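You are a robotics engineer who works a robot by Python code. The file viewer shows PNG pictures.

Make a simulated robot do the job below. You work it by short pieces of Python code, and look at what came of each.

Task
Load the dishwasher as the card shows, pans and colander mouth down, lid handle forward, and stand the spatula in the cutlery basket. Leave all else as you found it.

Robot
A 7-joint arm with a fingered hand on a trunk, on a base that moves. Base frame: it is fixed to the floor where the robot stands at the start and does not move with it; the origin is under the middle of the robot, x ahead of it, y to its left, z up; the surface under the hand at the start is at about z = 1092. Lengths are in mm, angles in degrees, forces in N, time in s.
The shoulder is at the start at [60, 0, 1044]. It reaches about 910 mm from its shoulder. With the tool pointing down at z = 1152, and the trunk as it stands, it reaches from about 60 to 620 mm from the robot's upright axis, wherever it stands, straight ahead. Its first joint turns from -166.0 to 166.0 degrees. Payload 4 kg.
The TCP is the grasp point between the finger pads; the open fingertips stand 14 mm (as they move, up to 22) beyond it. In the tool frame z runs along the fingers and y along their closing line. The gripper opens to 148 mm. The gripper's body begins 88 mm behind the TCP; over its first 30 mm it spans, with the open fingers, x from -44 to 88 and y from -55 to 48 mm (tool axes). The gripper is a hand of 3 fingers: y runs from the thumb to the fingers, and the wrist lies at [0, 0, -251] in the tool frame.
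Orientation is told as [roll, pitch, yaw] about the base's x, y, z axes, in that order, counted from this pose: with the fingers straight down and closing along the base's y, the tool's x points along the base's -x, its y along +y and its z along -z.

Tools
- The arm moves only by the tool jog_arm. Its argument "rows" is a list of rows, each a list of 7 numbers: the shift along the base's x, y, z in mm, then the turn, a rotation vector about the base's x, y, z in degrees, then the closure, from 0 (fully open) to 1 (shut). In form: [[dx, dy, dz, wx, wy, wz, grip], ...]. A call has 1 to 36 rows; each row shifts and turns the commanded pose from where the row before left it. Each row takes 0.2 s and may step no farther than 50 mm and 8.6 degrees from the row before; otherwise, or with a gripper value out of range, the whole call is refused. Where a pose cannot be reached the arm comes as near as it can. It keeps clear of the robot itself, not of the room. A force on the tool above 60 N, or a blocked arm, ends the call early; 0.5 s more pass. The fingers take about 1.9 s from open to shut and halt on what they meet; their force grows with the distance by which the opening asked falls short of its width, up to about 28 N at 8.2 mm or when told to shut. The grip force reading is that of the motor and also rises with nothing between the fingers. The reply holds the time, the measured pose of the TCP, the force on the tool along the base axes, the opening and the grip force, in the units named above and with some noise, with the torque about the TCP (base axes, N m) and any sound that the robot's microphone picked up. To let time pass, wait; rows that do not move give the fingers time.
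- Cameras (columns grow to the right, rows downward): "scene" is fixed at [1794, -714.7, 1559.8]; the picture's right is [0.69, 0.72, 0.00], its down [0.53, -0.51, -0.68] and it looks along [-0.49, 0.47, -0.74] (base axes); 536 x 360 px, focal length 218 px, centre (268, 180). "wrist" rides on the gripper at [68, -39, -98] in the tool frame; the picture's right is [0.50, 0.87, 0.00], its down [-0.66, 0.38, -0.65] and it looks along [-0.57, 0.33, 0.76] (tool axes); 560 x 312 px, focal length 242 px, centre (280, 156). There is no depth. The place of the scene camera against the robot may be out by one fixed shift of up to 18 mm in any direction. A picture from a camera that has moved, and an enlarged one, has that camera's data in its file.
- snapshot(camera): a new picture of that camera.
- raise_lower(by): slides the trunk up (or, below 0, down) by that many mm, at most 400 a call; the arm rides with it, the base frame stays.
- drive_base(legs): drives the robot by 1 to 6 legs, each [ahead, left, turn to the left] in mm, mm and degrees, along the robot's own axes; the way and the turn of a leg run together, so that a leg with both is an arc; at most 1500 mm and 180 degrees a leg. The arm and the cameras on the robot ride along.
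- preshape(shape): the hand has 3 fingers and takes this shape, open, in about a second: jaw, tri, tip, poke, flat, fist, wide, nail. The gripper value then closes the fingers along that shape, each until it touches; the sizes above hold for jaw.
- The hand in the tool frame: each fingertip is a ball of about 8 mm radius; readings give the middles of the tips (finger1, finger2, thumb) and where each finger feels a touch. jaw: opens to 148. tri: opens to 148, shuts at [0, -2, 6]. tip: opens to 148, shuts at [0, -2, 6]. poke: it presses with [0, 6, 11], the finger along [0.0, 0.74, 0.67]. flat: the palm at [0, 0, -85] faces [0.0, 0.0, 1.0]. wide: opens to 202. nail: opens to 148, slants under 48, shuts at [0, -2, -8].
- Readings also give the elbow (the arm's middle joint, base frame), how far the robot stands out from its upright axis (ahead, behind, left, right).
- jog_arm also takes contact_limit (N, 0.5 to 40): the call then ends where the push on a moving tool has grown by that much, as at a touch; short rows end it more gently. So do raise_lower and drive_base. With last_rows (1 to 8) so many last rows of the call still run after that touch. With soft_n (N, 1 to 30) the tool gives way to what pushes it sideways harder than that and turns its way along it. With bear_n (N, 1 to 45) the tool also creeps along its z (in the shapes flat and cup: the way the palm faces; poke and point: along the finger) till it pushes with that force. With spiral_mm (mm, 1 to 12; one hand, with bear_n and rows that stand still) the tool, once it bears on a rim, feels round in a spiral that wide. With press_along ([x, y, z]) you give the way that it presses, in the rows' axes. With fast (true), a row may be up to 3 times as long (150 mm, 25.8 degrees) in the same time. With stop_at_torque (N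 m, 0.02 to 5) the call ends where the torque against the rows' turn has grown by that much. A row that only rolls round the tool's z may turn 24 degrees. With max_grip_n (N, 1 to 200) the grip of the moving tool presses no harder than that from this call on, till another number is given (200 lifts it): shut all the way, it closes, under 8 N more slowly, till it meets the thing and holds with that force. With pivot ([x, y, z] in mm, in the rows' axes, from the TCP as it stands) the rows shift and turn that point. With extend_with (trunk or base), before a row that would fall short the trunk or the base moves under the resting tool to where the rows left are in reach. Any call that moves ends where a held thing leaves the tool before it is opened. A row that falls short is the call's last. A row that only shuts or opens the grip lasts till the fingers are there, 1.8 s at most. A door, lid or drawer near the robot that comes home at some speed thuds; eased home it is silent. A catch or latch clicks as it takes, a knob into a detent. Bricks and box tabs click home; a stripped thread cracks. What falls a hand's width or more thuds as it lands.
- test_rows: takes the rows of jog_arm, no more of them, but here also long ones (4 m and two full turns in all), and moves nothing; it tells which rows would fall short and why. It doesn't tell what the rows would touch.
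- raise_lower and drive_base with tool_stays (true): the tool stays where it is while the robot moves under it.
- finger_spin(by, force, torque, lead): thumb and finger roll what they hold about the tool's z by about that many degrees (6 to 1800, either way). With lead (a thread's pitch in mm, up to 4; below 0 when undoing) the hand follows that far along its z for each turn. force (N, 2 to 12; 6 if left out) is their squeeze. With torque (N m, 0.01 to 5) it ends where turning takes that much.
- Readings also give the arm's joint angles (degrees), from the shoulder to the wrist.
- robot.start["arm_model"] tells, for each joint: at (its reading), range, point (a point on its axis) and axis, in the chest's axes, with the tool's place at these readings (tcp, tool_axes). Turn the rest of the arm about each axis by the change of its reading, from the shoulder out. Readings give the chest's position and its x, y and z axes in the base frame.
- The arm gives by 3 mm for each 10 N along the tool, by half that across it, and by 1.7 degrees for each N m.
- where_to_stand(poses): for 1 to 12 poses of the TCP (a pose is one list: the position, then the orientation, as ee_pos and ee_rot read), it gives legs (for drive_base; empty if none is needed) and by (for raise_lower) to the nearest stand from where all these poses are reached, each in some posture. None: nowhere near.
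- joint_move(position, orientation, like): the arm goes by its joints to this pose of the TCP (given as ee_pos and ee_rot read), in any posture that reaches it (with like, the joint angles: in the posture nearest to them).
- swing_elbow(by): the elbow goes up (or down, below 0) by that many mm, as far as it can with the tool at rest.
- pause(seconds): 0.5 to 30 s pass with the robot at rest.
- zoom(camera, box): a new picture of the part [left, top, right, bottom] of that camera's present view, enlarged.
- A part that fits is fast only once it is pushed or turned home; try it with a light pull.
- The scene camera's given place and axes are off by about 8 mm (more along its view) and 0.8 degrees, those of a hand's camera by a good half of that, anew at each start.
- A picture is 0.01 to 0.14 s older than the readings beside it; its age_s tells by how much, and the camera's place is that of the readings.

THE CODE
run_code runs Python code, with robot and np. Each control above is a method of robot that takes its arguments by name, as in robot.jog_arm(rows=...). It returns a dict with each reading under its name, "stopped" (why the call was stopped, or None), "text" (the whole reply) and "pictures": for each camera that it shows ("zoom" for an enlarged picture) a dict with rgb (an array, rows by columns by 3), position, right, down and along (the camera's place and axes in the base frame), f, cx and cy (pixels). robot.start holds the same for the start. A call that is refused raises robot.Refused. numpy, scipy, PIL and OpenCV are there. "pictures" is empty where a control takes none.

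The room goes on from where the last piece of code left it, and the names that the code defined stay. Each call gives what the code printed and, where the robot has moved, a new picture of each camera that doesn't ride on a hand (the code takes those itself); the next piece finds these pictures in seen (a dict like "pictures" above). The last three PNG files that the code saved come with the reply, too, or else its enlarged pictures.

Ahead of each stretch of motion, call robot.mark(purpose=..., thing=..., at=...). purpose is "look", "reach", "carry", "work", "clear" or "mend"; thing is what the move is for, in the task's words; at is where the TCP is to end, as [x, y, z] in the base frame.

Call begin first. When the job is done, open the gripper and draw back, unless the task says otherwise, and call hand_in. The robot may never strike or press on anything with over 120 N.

Request:
begin()

```text
The code runs in /workdir/runs/start0.
time_s: 0.0
ee_pos: [394.5, -25.1, 1115.8]
ee_rot: [0.0, 0.0, 0.0]
wrist_force: [-0.5, -0.1, 0.1]
moment: [-0.01, 0.02, -0.01]
opening: 148.0
grip_force: 0.0
shape: jaw
fingertips: [[70.7, 40.7, 6.1], [-71.2, 41.1, 5.4], [0.4, -81.4, 6.0]]
joint angles: [-15.2, -4.6, -18.2, 103.4, -1.5, 80.9, -92.8]
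elbow: [70.1, -8.7, 1381.9]
trunk travel left (down, up): [-479.0, 111.0]
robot x, y, heading: [-1.2, -0.7, -0.2]
stands out: [478.0, 294.0, 339.0, 268.0]
chest position: [-0.3, 0.5, 1043.3]
chest axes: [[1.0, 0.0, 0.0], [0.0, 1.0, -0.0001], [0.0, 0.0001, 1.0]]
at 0 s; pictures: scene
```

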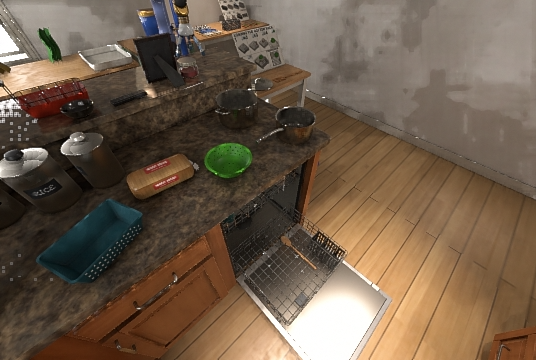

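```python
from PIL import Image
import json
print({k:(v if k not in('pictures',) else None) for k,v in robot.start.items()})
def save(p,name,scale=1):
    im=Image.fromarray(np.asarray(p['rgb']).astype(np.uint8))
    if scale!=1: im=im.resize((int(im.width*scale),int(im.height*scale)),Image.LANCZOS)
    im.save(name)
s=robot.snapshot(camera='scene')['pictures']['scene']
print({k:v for k,v in s.items() if k!='rgb'})
save(s,'scene.png',3)
z=robot.zoom(camera='scene',box=[200,0,320,90])['pictures']['zoom']
print(z['rgb'].shape,{k:v for k,v in z.items() if k!='rgb'})
save(z,'z1.png',2)
w=robot.snapshot(camera='wrist')['pictures']['wrist']
save(w,'w.png',2)
```

```text
{'stopped': None, 'text': 'time_s: 0.0\nee_pos: [394.5, -25.1, 1115.8]\nee_rot: [0.0, 0.0, 0.0]\nwrist_force: [-0.5, -0.1, 0.1]\nmoment: [-0.01, 0.02, -0.01]\nopening: 148.0\ngrip_force: 0.0\nshape: jaw\nfingertips: [[70.7, 40.7, 6.1], [-71.2, 41.1, 5.4], [0.4, -81.4, 6.0]]\njoint angles: [-15.2, -4.6, -18.2, 103.4, -1.5, 80.9, -92.8]\nelbow: [70.1, -8.7, 1381.9]\ntrunk travel left (down, up): [-479.0, 111.0]\nrobot x, y, heading: [-1.2, -0.7, -0.2]\nstands out: [478.0, 294.0, 339.0, 268.0]\nchest position: [-0.3, 0.5, 1043.3]\nchest axes: [[1.0, 0.0, 0.0], [0.0, 1.0, -0.0001], [0.0, 0.0001, 1.0]]', 'time_s': 0.0, 'ee_pos': [394.5, -25.1, 1115.8], 'ee_rot': [0.0, 0.0, 0.0], 'wrist_force': [-0.5, -0.1, 0.1], 'moment': [-0.01, 0.02, -0.01], 'opening': 148.0, 'grip_force': 0.0, 'shape': 'jaw', 'fingertips': [[70.7, 40.7, 6.1], [-71.2, 41.1, 5.4], [0.4, -81.4, 6.0]], 'joint angles': [-15.2, -4.6, -18.2, 103.4, -1.5, 80.9, -92.8], 'elbow': [70.1, -8.7, 1381.9], 'trunk travel left (down, up)': [-479.0, 111.0], 'robot x, y, heading': [-1.2, -0.7, -0.2], 'stands out': [478.0, 294.0, 339.0, 268.0], 'chest position': [-0.3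, 0.5, 1043.3], 'chest axes': [[1.0, 0.0, 0.0], [0.0, 1.0, -0.0001], [0.0, 0.0001, 1.0]], 'pictures': None, 'arm_model': {'at': [-15.19, -4.59, -18.23, 103.42, -1.45, 80.94, -92.76], 'range': [[-164.0, 164.0], [-84.0, 118.0], [-147.0, 147.0], [2.0, 147.0], [-164.0, 164.0], [-115.0, 115.0], [-172.0, 172.0]], 'point': [[60.0, -0.1, -161.7], [60.0, -0.1, 0.2], [52.2, -2.2, 100.9], [70.4, -9.1, 338.5], [178.1, -15.2, 358.2], [395.1, -25.7, 323.6], [395.1, -25.6, 253.6]], 'axis': [[0.0, 0.0001, -1.0], [-0.2621, 0.965, 0.0001], [-0.0772, -0.021, 0.9968], [0.052, 0.9983, 0.0251], [0.9864, -0.0475, -0.1575], [0.0481, 0.9988, 0.0], [0.0, 0.0, -1.0]], 'slides': [False, False, False, False, False, False, False], 'tcp': [395.1, -25.6, 72.9], 'tool_axes': [[-1.0, -0.0001, 0.0], [-0.0001, 1.0, 0.0], [0.0, 0.0, -1.0]]}}
{'position': array([1794. , -714.7, 1559.8]), 'right': array([0.6921, 0.7218, 0.    ]), 'down': array([ 0.5306, -0.5088, -0.6779]), 'along': array([-0.4893,  0.4692, -0.7351]), 'f': 218.2, 'cx': 268.0, 'cy': 180.0, 'age_s': 0.096}
(360, 536, 3) {'position': array([1794. , -714.7, 1559.8]), 'right': array([0.6921, 0.7218, 0.    ]), 'down': array([ 0.5306, -0.5088, -0.6779]), 'along': array([-0.4893,  0.4692, -0.7351]), 'f': 872.7, 'cx': 300.0, 'cy': 720.0, 'age_s': 0.096}
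at 0 s; pictures: scene.png, z1.png, w.png
```

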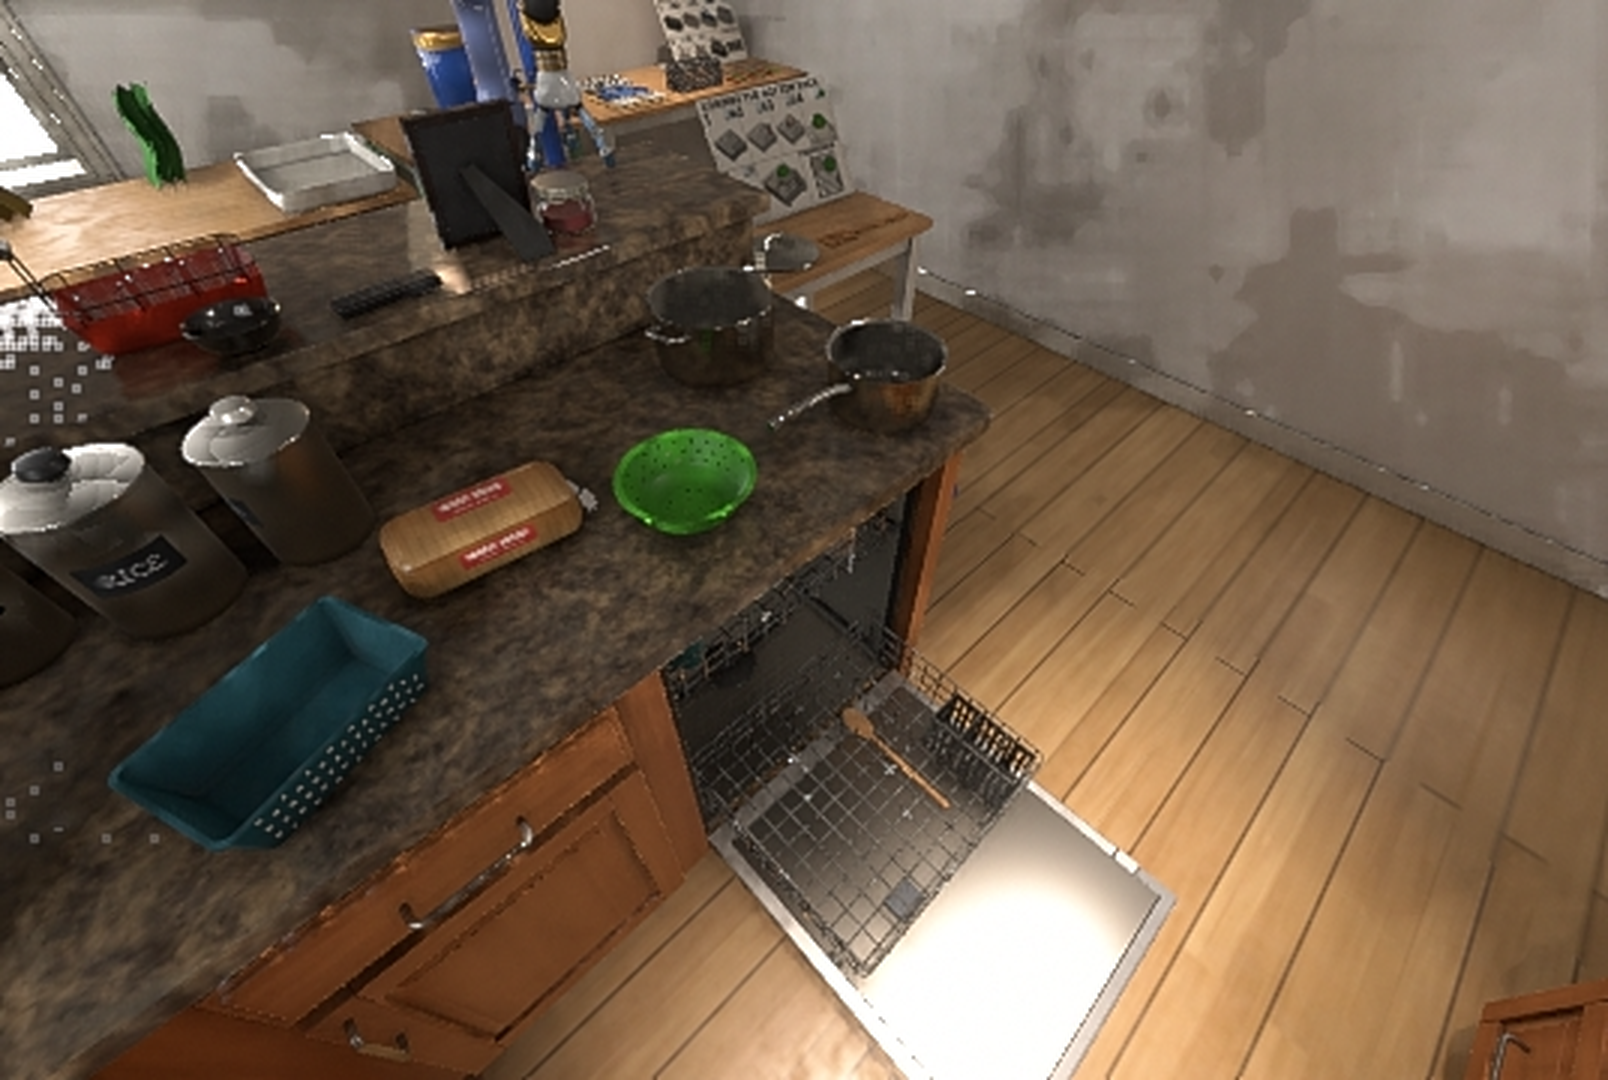

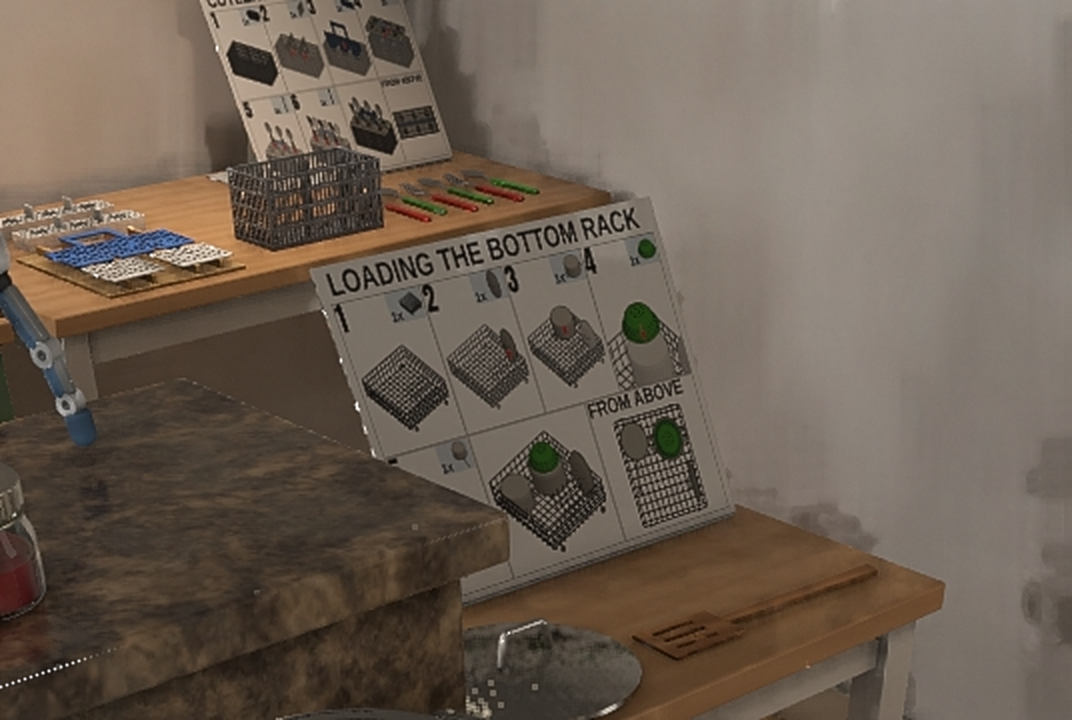

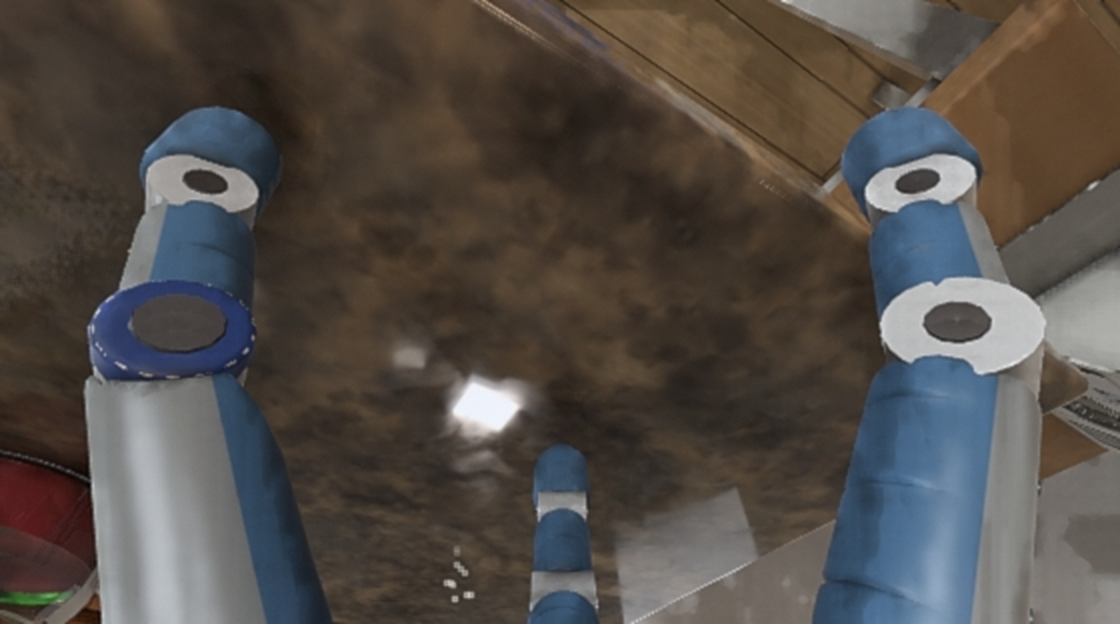

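```python
def zoom(box,name,scale=2,cam='scene'):
    z=robot.zoom(camera=cam,box=box)['pictures']['zoom']
    save(z,name,scale); return z
zc1=zoom([230,20,290,70],'z1.png',3)
zc2=zoom([255,40,285,62],'z2.png',2.5)
zc3=zoom([220,195,400,360],'z3.png',3)
print(zc1['rgb'].shape,zc2['rgb'].shape,zc2['f'])
```

```text
(360, 536, 3) (360, 536, 3) 3490.8
at 0 s; pictures: z1.png, z2.png, z3.png
```

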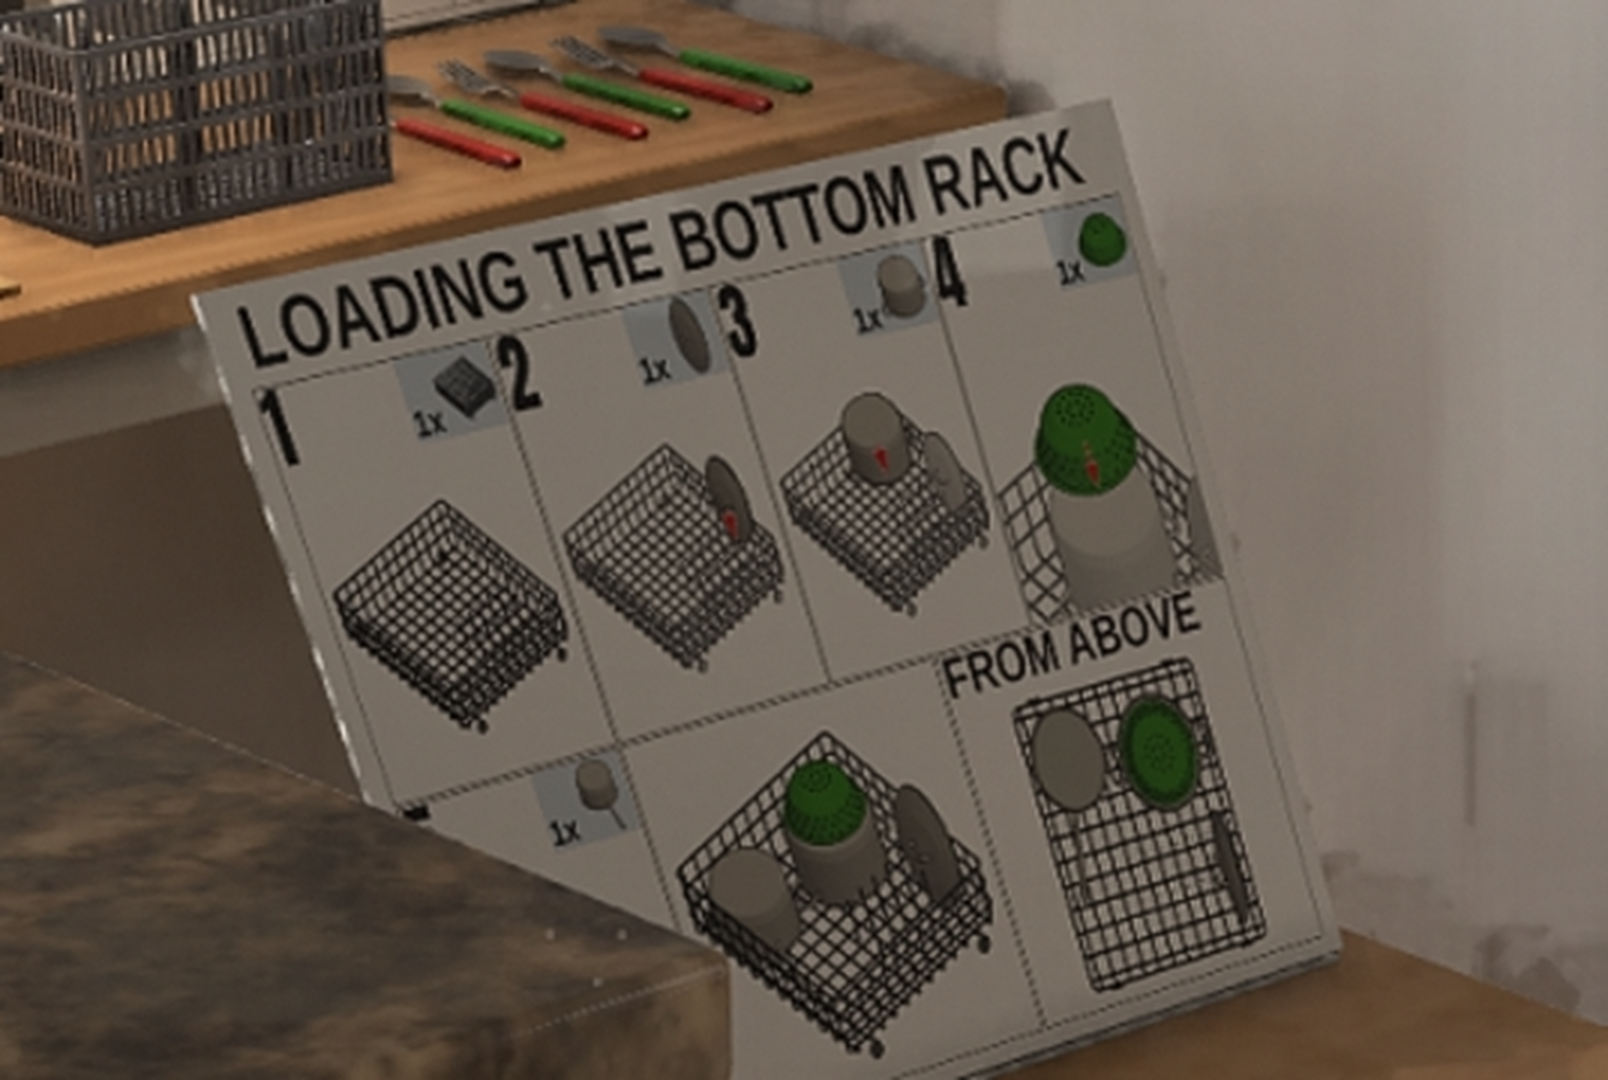

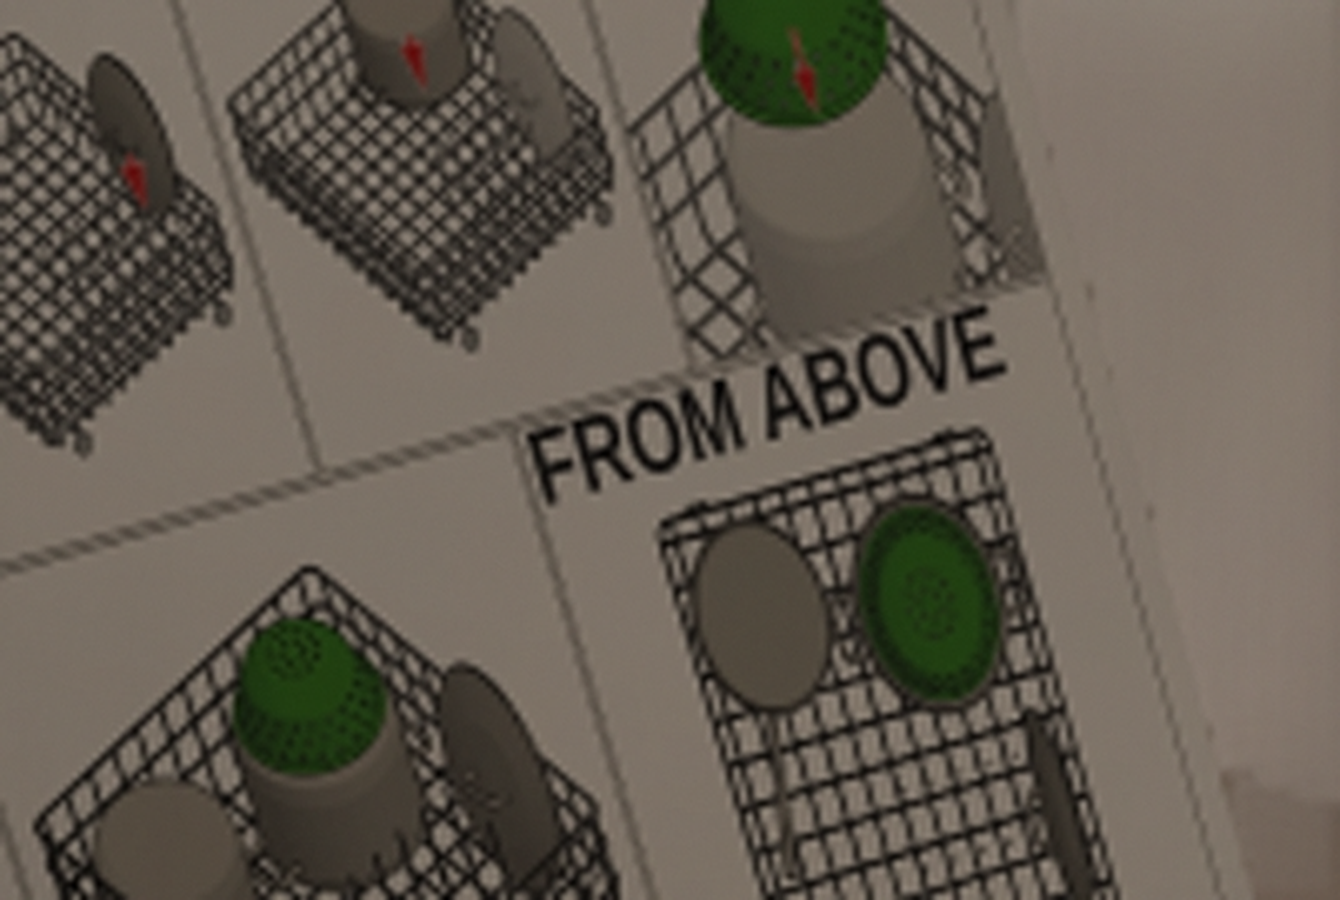

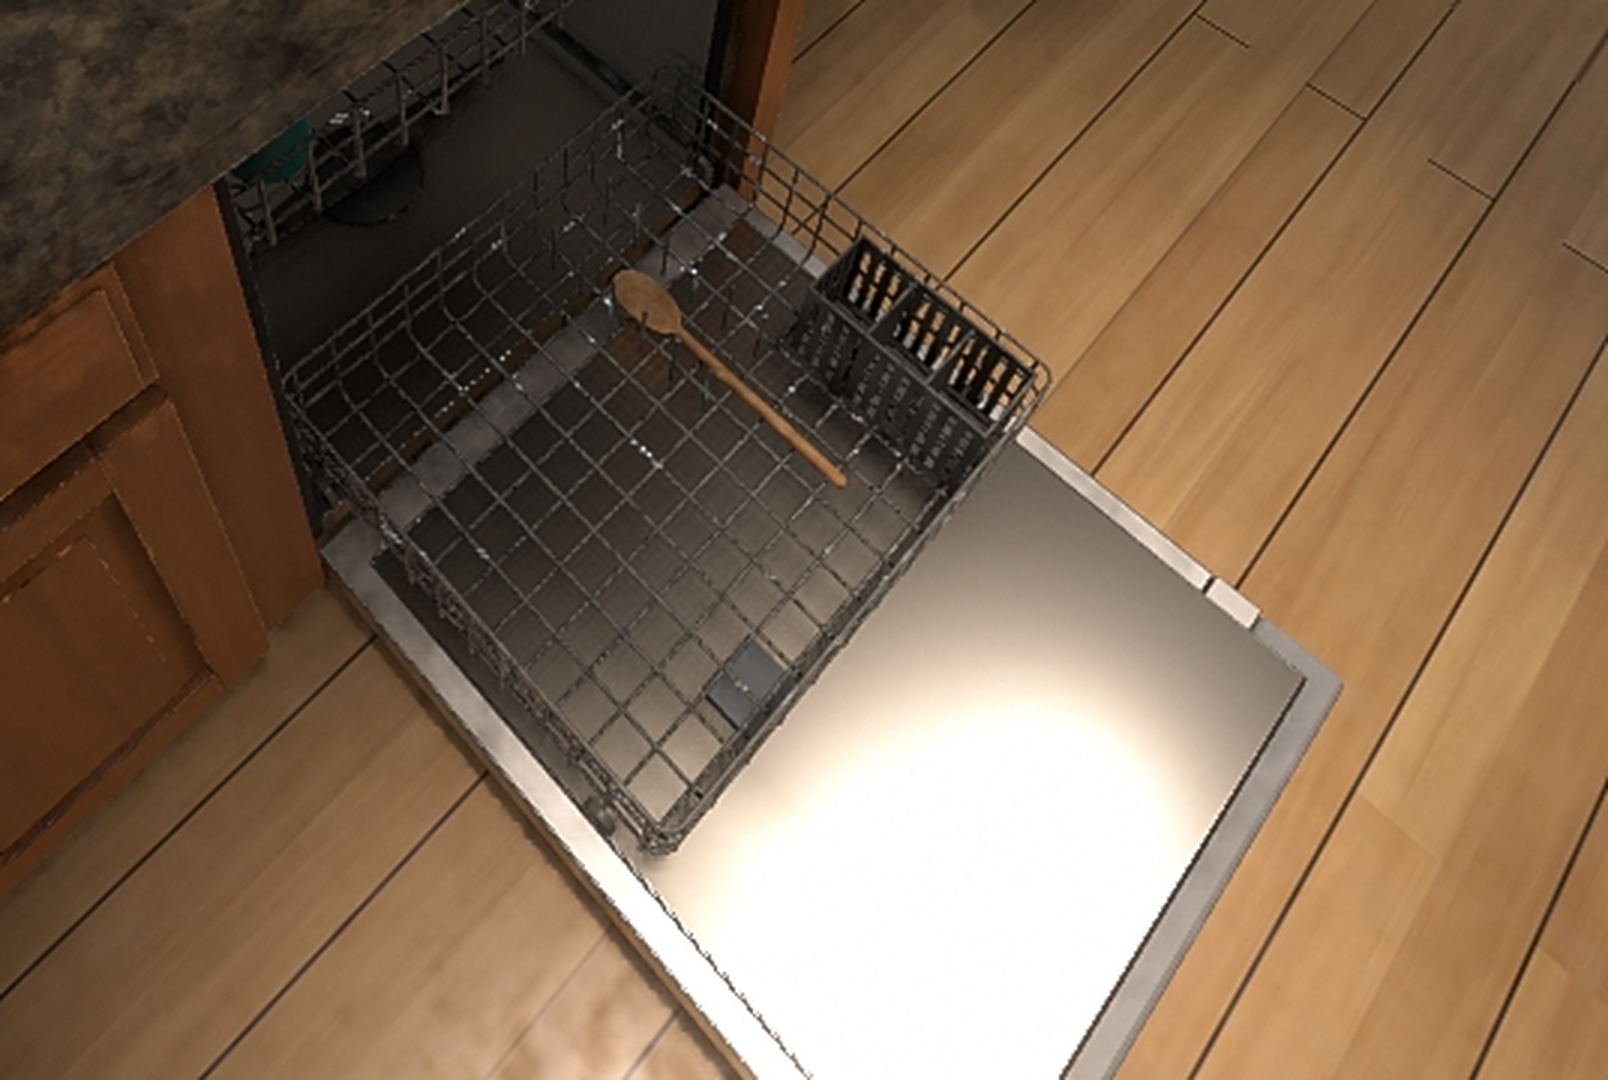

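```python
zd1=zoom([195,75,335,185],'z1.png',3)
zd2=zoom([240,55,320,110],'z2.png',3)
zd3=zoom([270,205,360,290],'z3.png',3)
```

```text
at 0 s; pictures: z1.png, z2.png, z3.png
```

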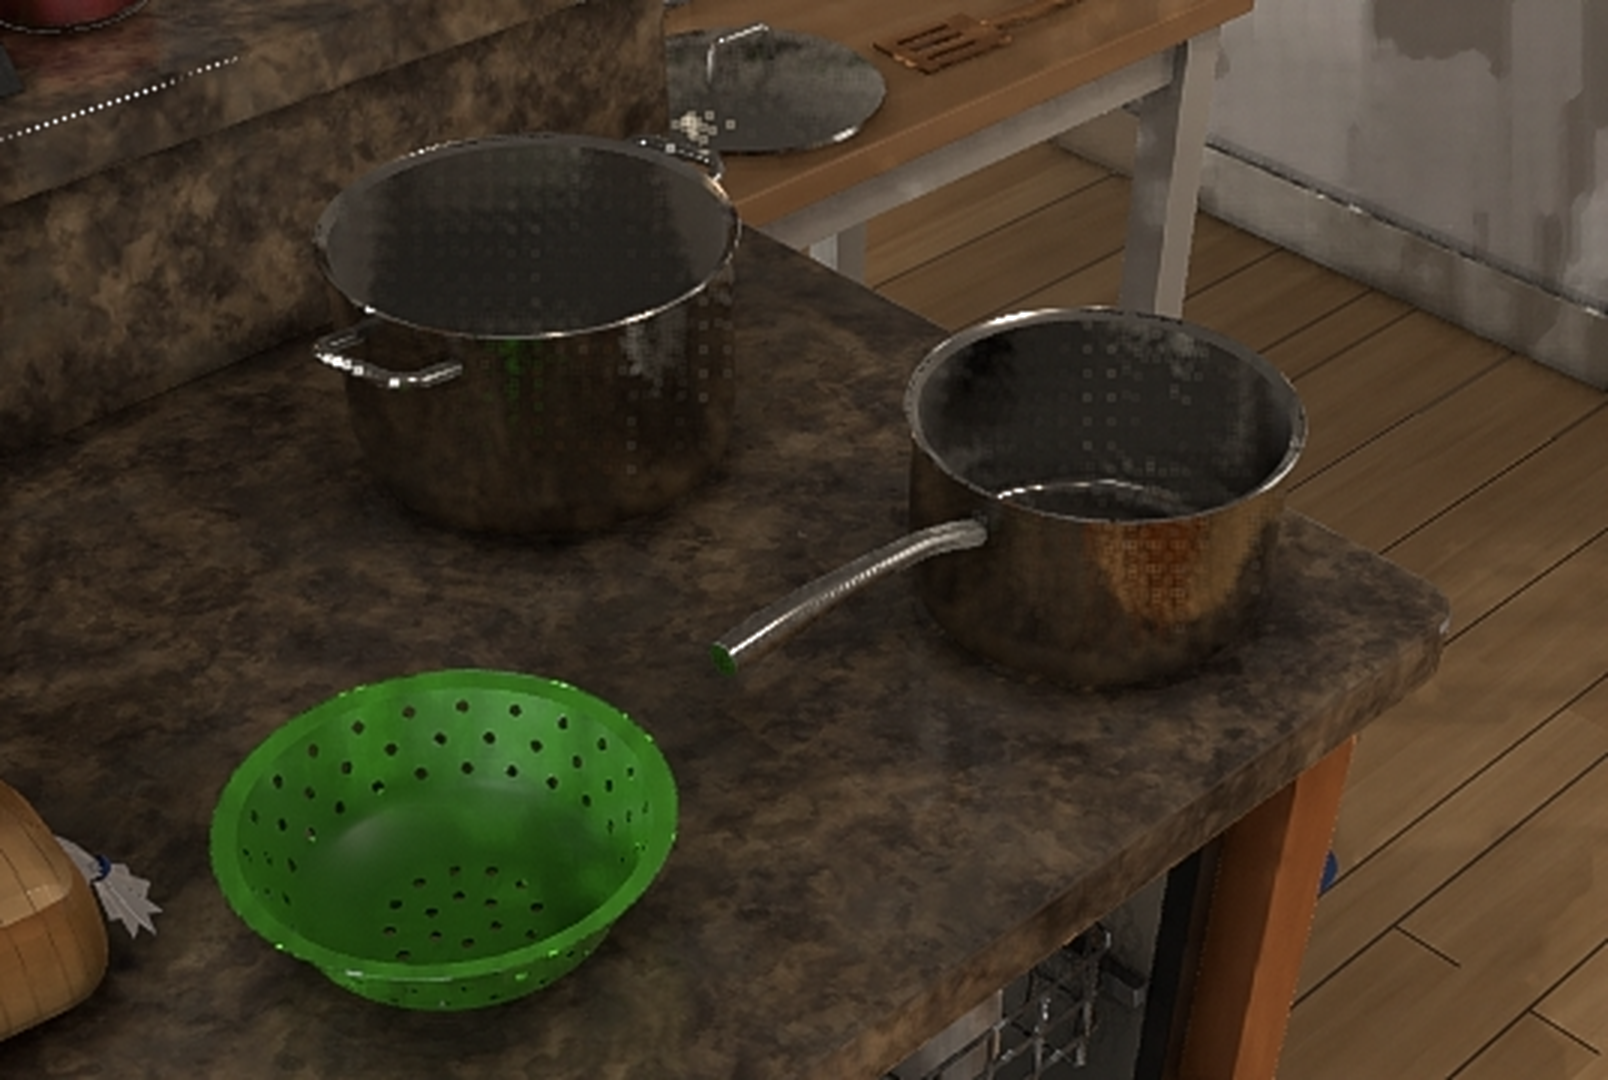

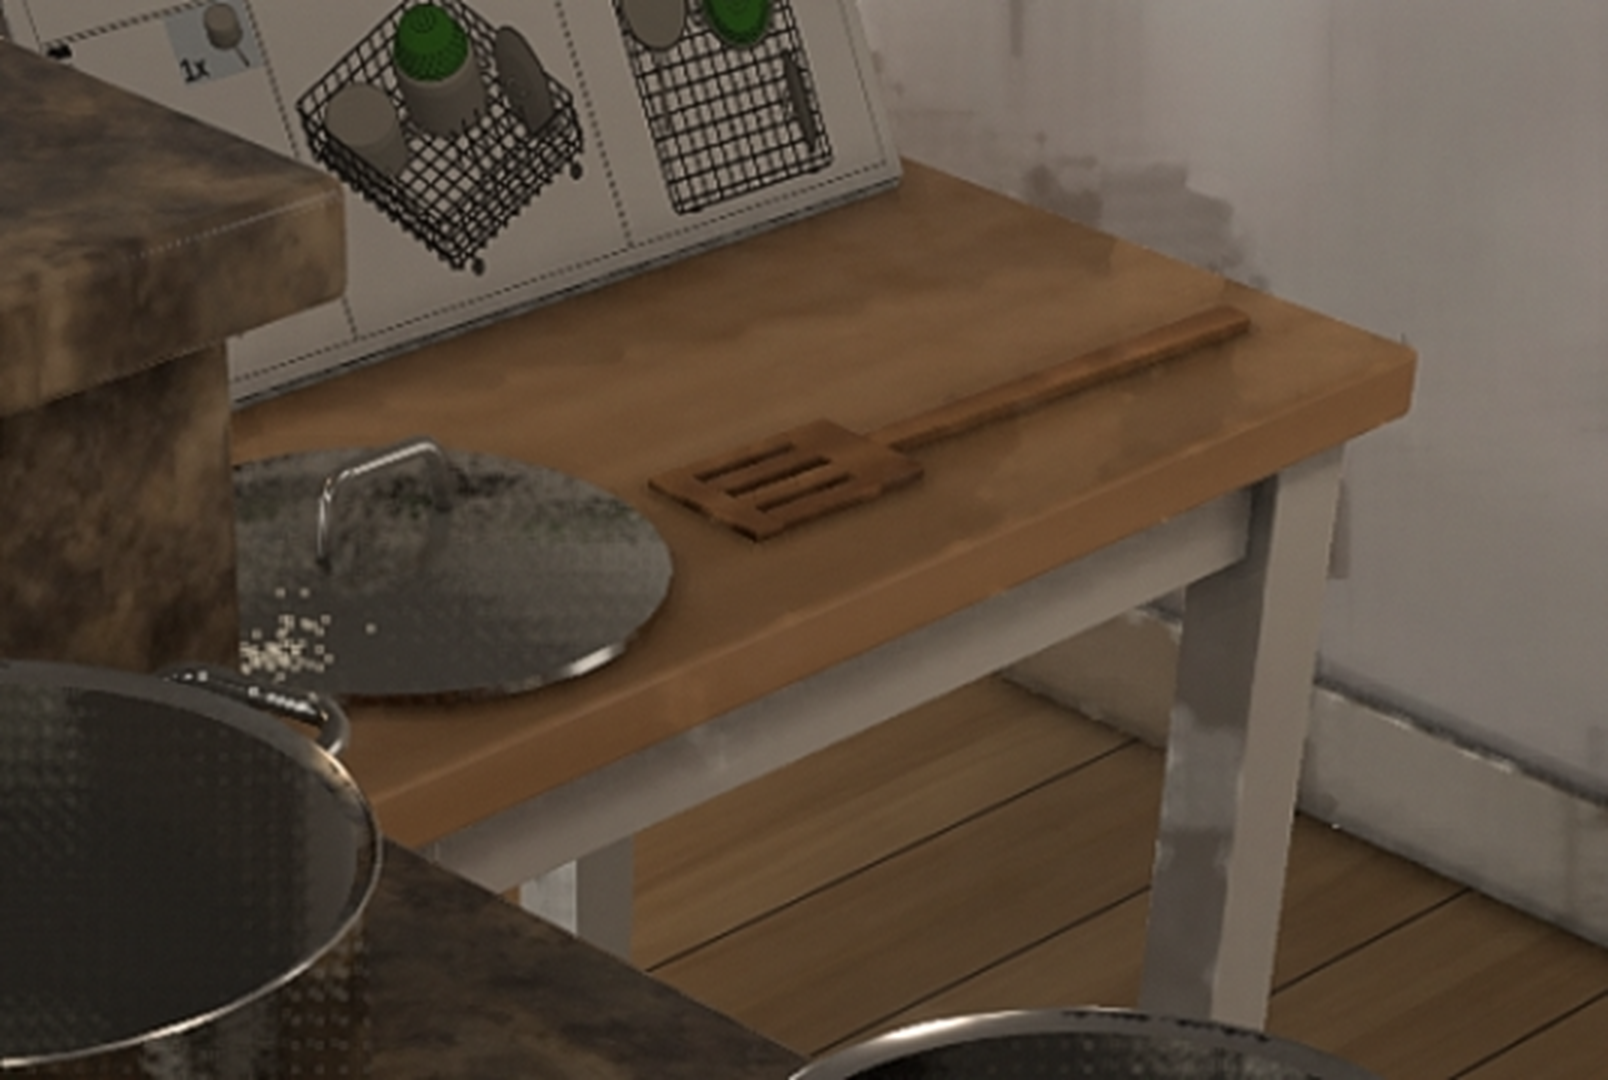

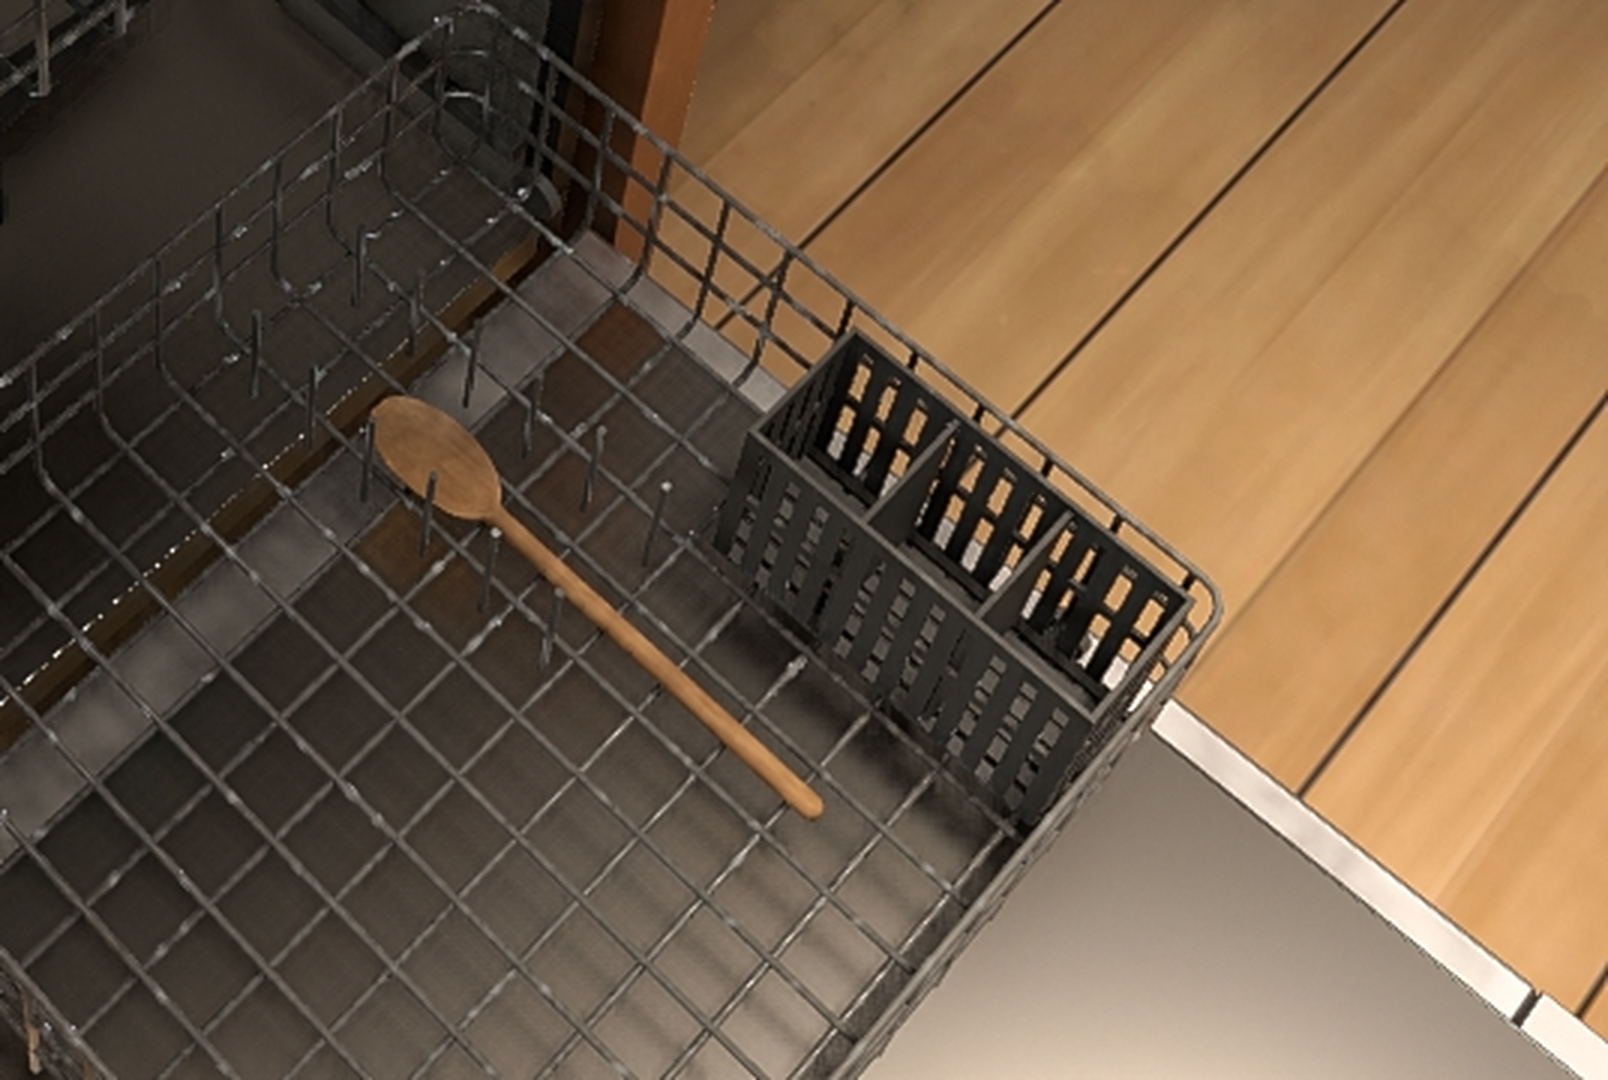

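```python
import cv2
def ray(p,u,v):
    d=p['along']+p['right']*(u-p['cx'])/p['f']+p['down']*(v-p['cy'])/p['f']
    return np.array(p['position'],float),d/np.linalg.norm(d)
def onz(p,u,v,z):
    o,d=ray(p,u,v); return o+d*(z-o[2])/d[2]
def proj(p,P):
    P=np.asarray(P,float)-p['position']
    a=P@p['along']
    return np.stack([p['cx']+p['f']*(P@p['right'])/a,p['cy']+p['f']*(P@p['down'])/a],-1)
def plan(p,z,x0,x1,y0,y1,res,name,grid=100,gain=1.0):
    # image: columns = +y , rows = +x  (as seen standing at +x looking toward -x)
    ys=np.arange(y0,y1,res); xs=np.arange(x0,x1,res)
    Y,X=np.meshgrid(ys,xs)
    P=np.stack([X,Y,np.full_like(X,z,dtype=float)],-1)
    uv=proj(p,P).astype(np.float32)
    a=(P-p['position'])@p['along']; uv[a<=0]=-10
    im=cv2.remap(np.asarray(p['rgb']).astype(np.uint8),uv[...,0]-0.5,uv[...,1]-0.5,cv2.INTER_CUBIC)
    im=np.clip(im*float(gain),0,255).astype(np.uint8).copy()
    if grid:
        ov=im.copy()
        for x in np.arange(np.ceil(x0/grid)*grid,x1,grid):
            r=int((x-x0)/res); cv2.line(ov,(0,r),(im.shape[1],r),(0,255,255),1)
        for y in np.arange(np.ceil(y0/grid)*grid,y1,grid):
            c=int((y-y0)/res); cv2.line(ov,(c,0),(c,im.shape[0]),(0,255,255),1)
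        im=cv2.addWeighted(ov,0.3,im,0.7,0)
        for x in np.arange(np.ceil(x0/grid)*grid,x1,grid):
            r=int((x-x0)/res); cv2.putText(im,'x%d'%x,(2,r-2),0,0.45,(255,255,0),1)
        for y in np.arange(np.ceil(y0/grid)*grid,y1,grid):
            c=int((y-y0)/res); cv2.putText(im,'y%d'%y,(c+2,12),0,0.45,(255,255,0),1)
    if name: Image.fromarray(im).save(name)
    return im
# mosaic of the scene
S=6
def mosaic():
    big=np.zeros((360*4,536*4,3),np.uint8)
    for i in range(4):
        for j in range(4):
            z=robot.zoom(camera='scene',box=[j*134,i*90,j*134+134,i*90+90])['pictures']['zoom']
            big[i*360:(i+1)*360,j*536:(j+1)*536]=z['rgb']
            if i==0 and j==0: z0=z
    m=dict(z0); m['rgb']=big; return m
M0=mosaic()
print({k:v for k,v in M0.items() if k!='rgb'})
plan(M0,0,-1200,3000,-1500,2700,3,'p1.png',grid=200)
src=np.float32([[192,293],[1110,100],[1340,950],[470,1235]])/3
zc=robot.zoom(camera='scene',box=[230,20,290,80])['pictures']['zoom']
save(zc,'z1.png',3)
print(zc['f'],zc['cx'],zc['cy'],zc1['f'],zc1['cx'],zc1['cy'])
```

```text
{'position': array([1794. , -714.7, 1559.8]), 'right': array([0.6921, 0.7218, 0.    ]), 'down': array([ 0.5306, -0.5088, -0.6779]), 'along': array([-0.4893,  0.4692, -0.7351]), 'f': 872.7, 'cx': 1072.0, 'cy': 720.0, 'age_s': 0.096}
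1309.0 316.0 960.0 1570.8 325.6 1152.0
at 0 s; pictures: p1.png, z1.png
```

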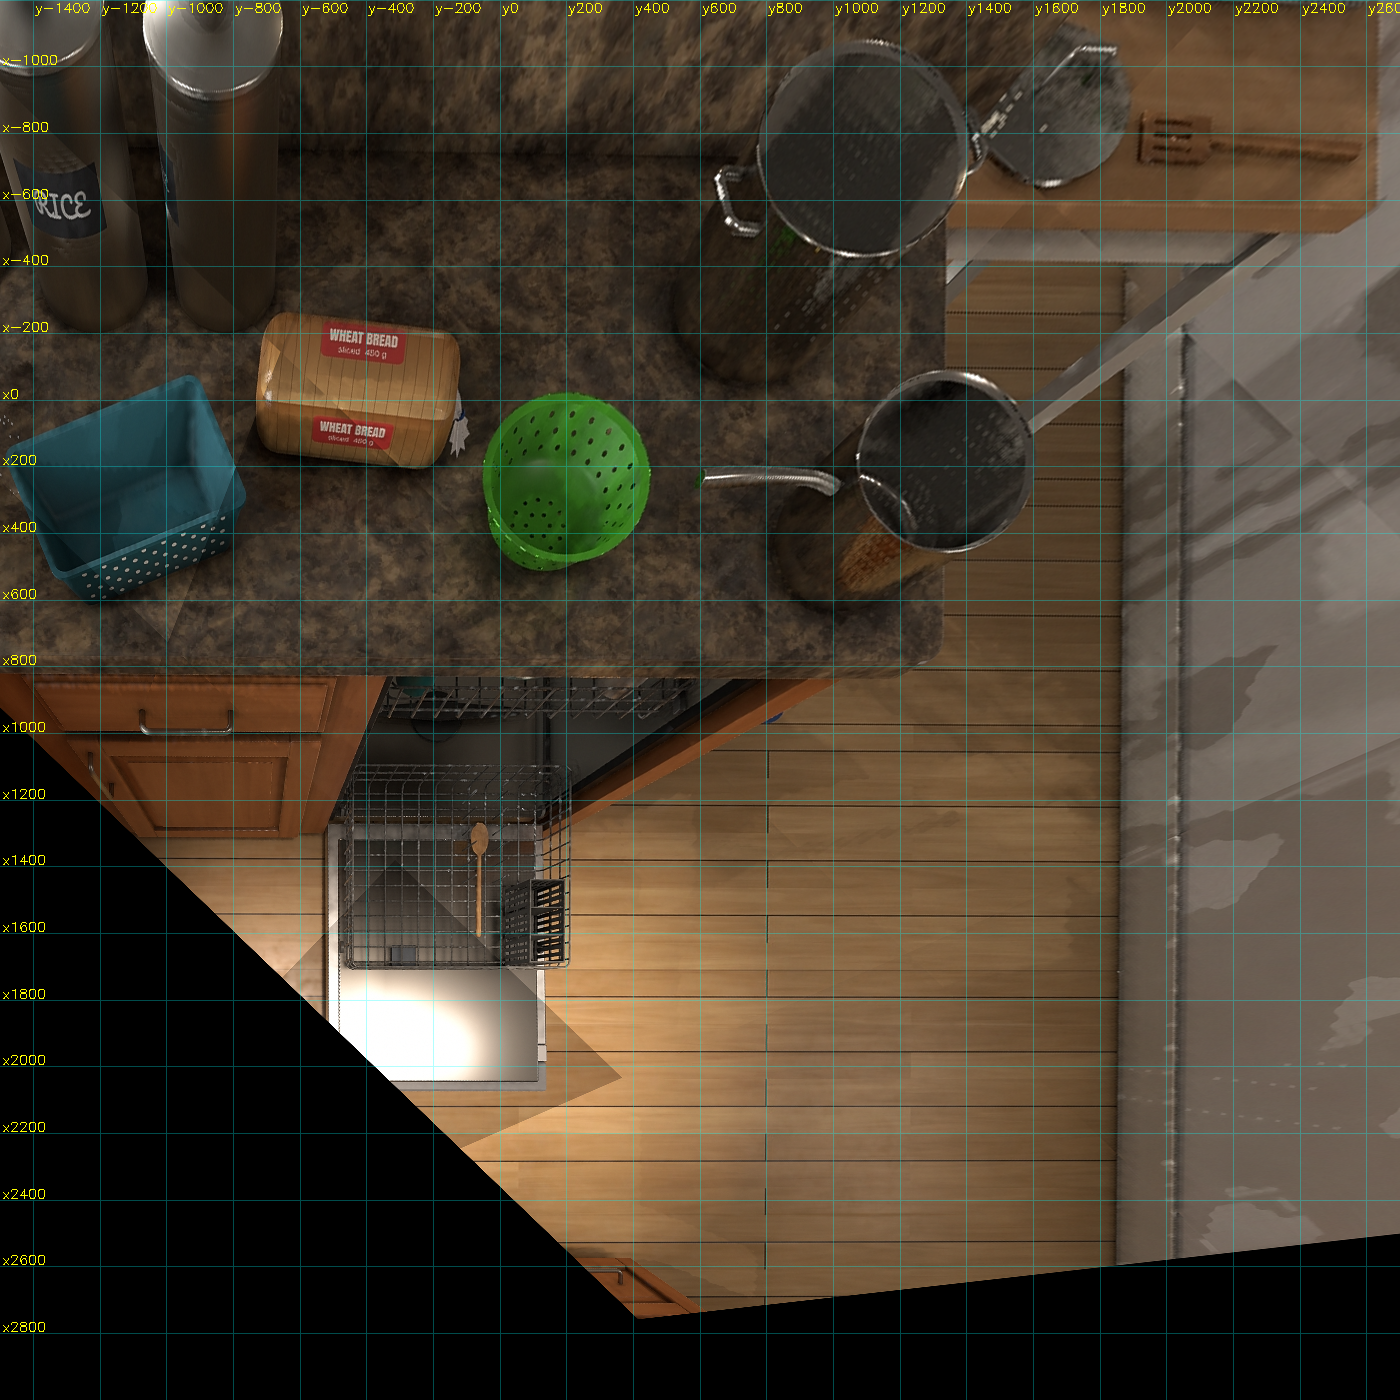

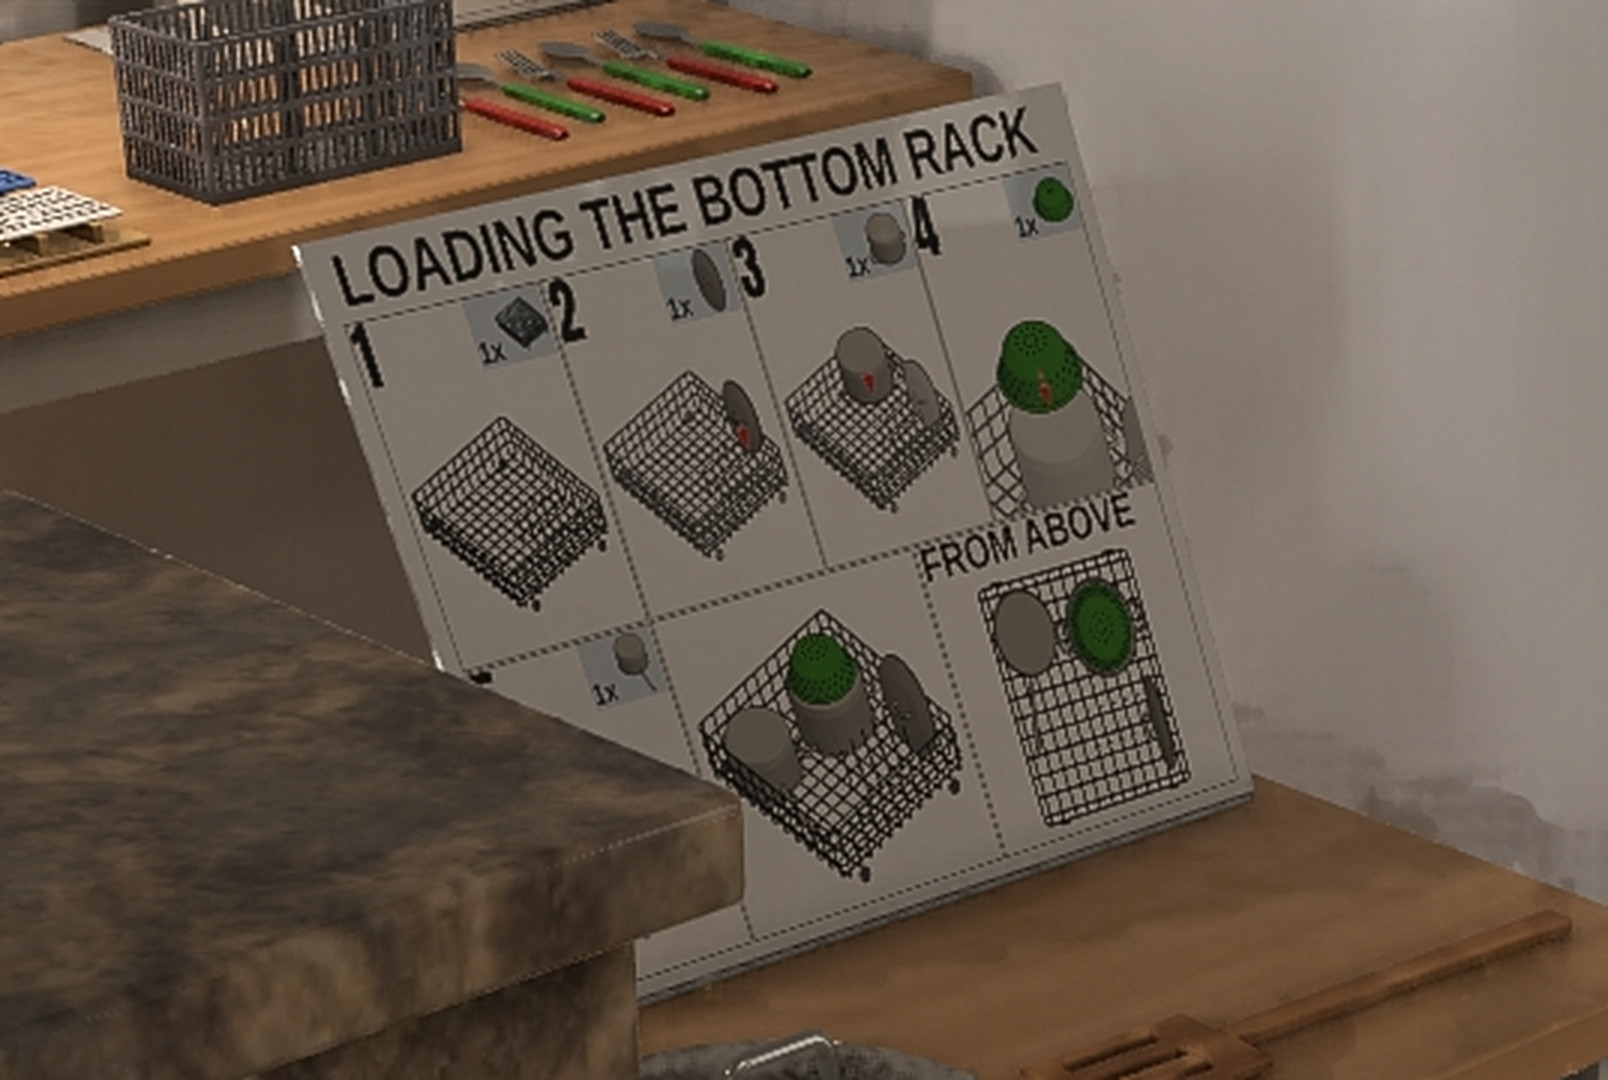

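```python
src=np.float32([[295,245],[1058,83],[1253,790],[562.5,1019.7]])/3
W,H=1600,1150
Hm=cv2.getPerspectiveTransform(src,np.float32([[0,0],[W,0],[W,H],[0,H]]))
acc=np.zeros((H,W,3))
for i in range(3):
    zz=robot.zoom(camera='scene',box=[230,20,290,80])['pictures']['zoom']
    acc+=cv2.warpPerspective(zz['rgb'].astype(np.uint8),Hm,(W,H),flags=cv2.INTER_CUBIC)
Image.fromarray(np.clip(acc/3*1.6,0,255).astype(np.uint8)).save('card.png')
im=M0['rgb'][0:560,300:1400]
Image.fromarray(im).resize((1650,840),Image.LANCZOS).save('m1.png')
plan(M0,915,200,1500,-1200,400,1.1,'p1.png',grid=100)
```

```text
at 0 s; pictures: card.png, m1.png, p1.png
```

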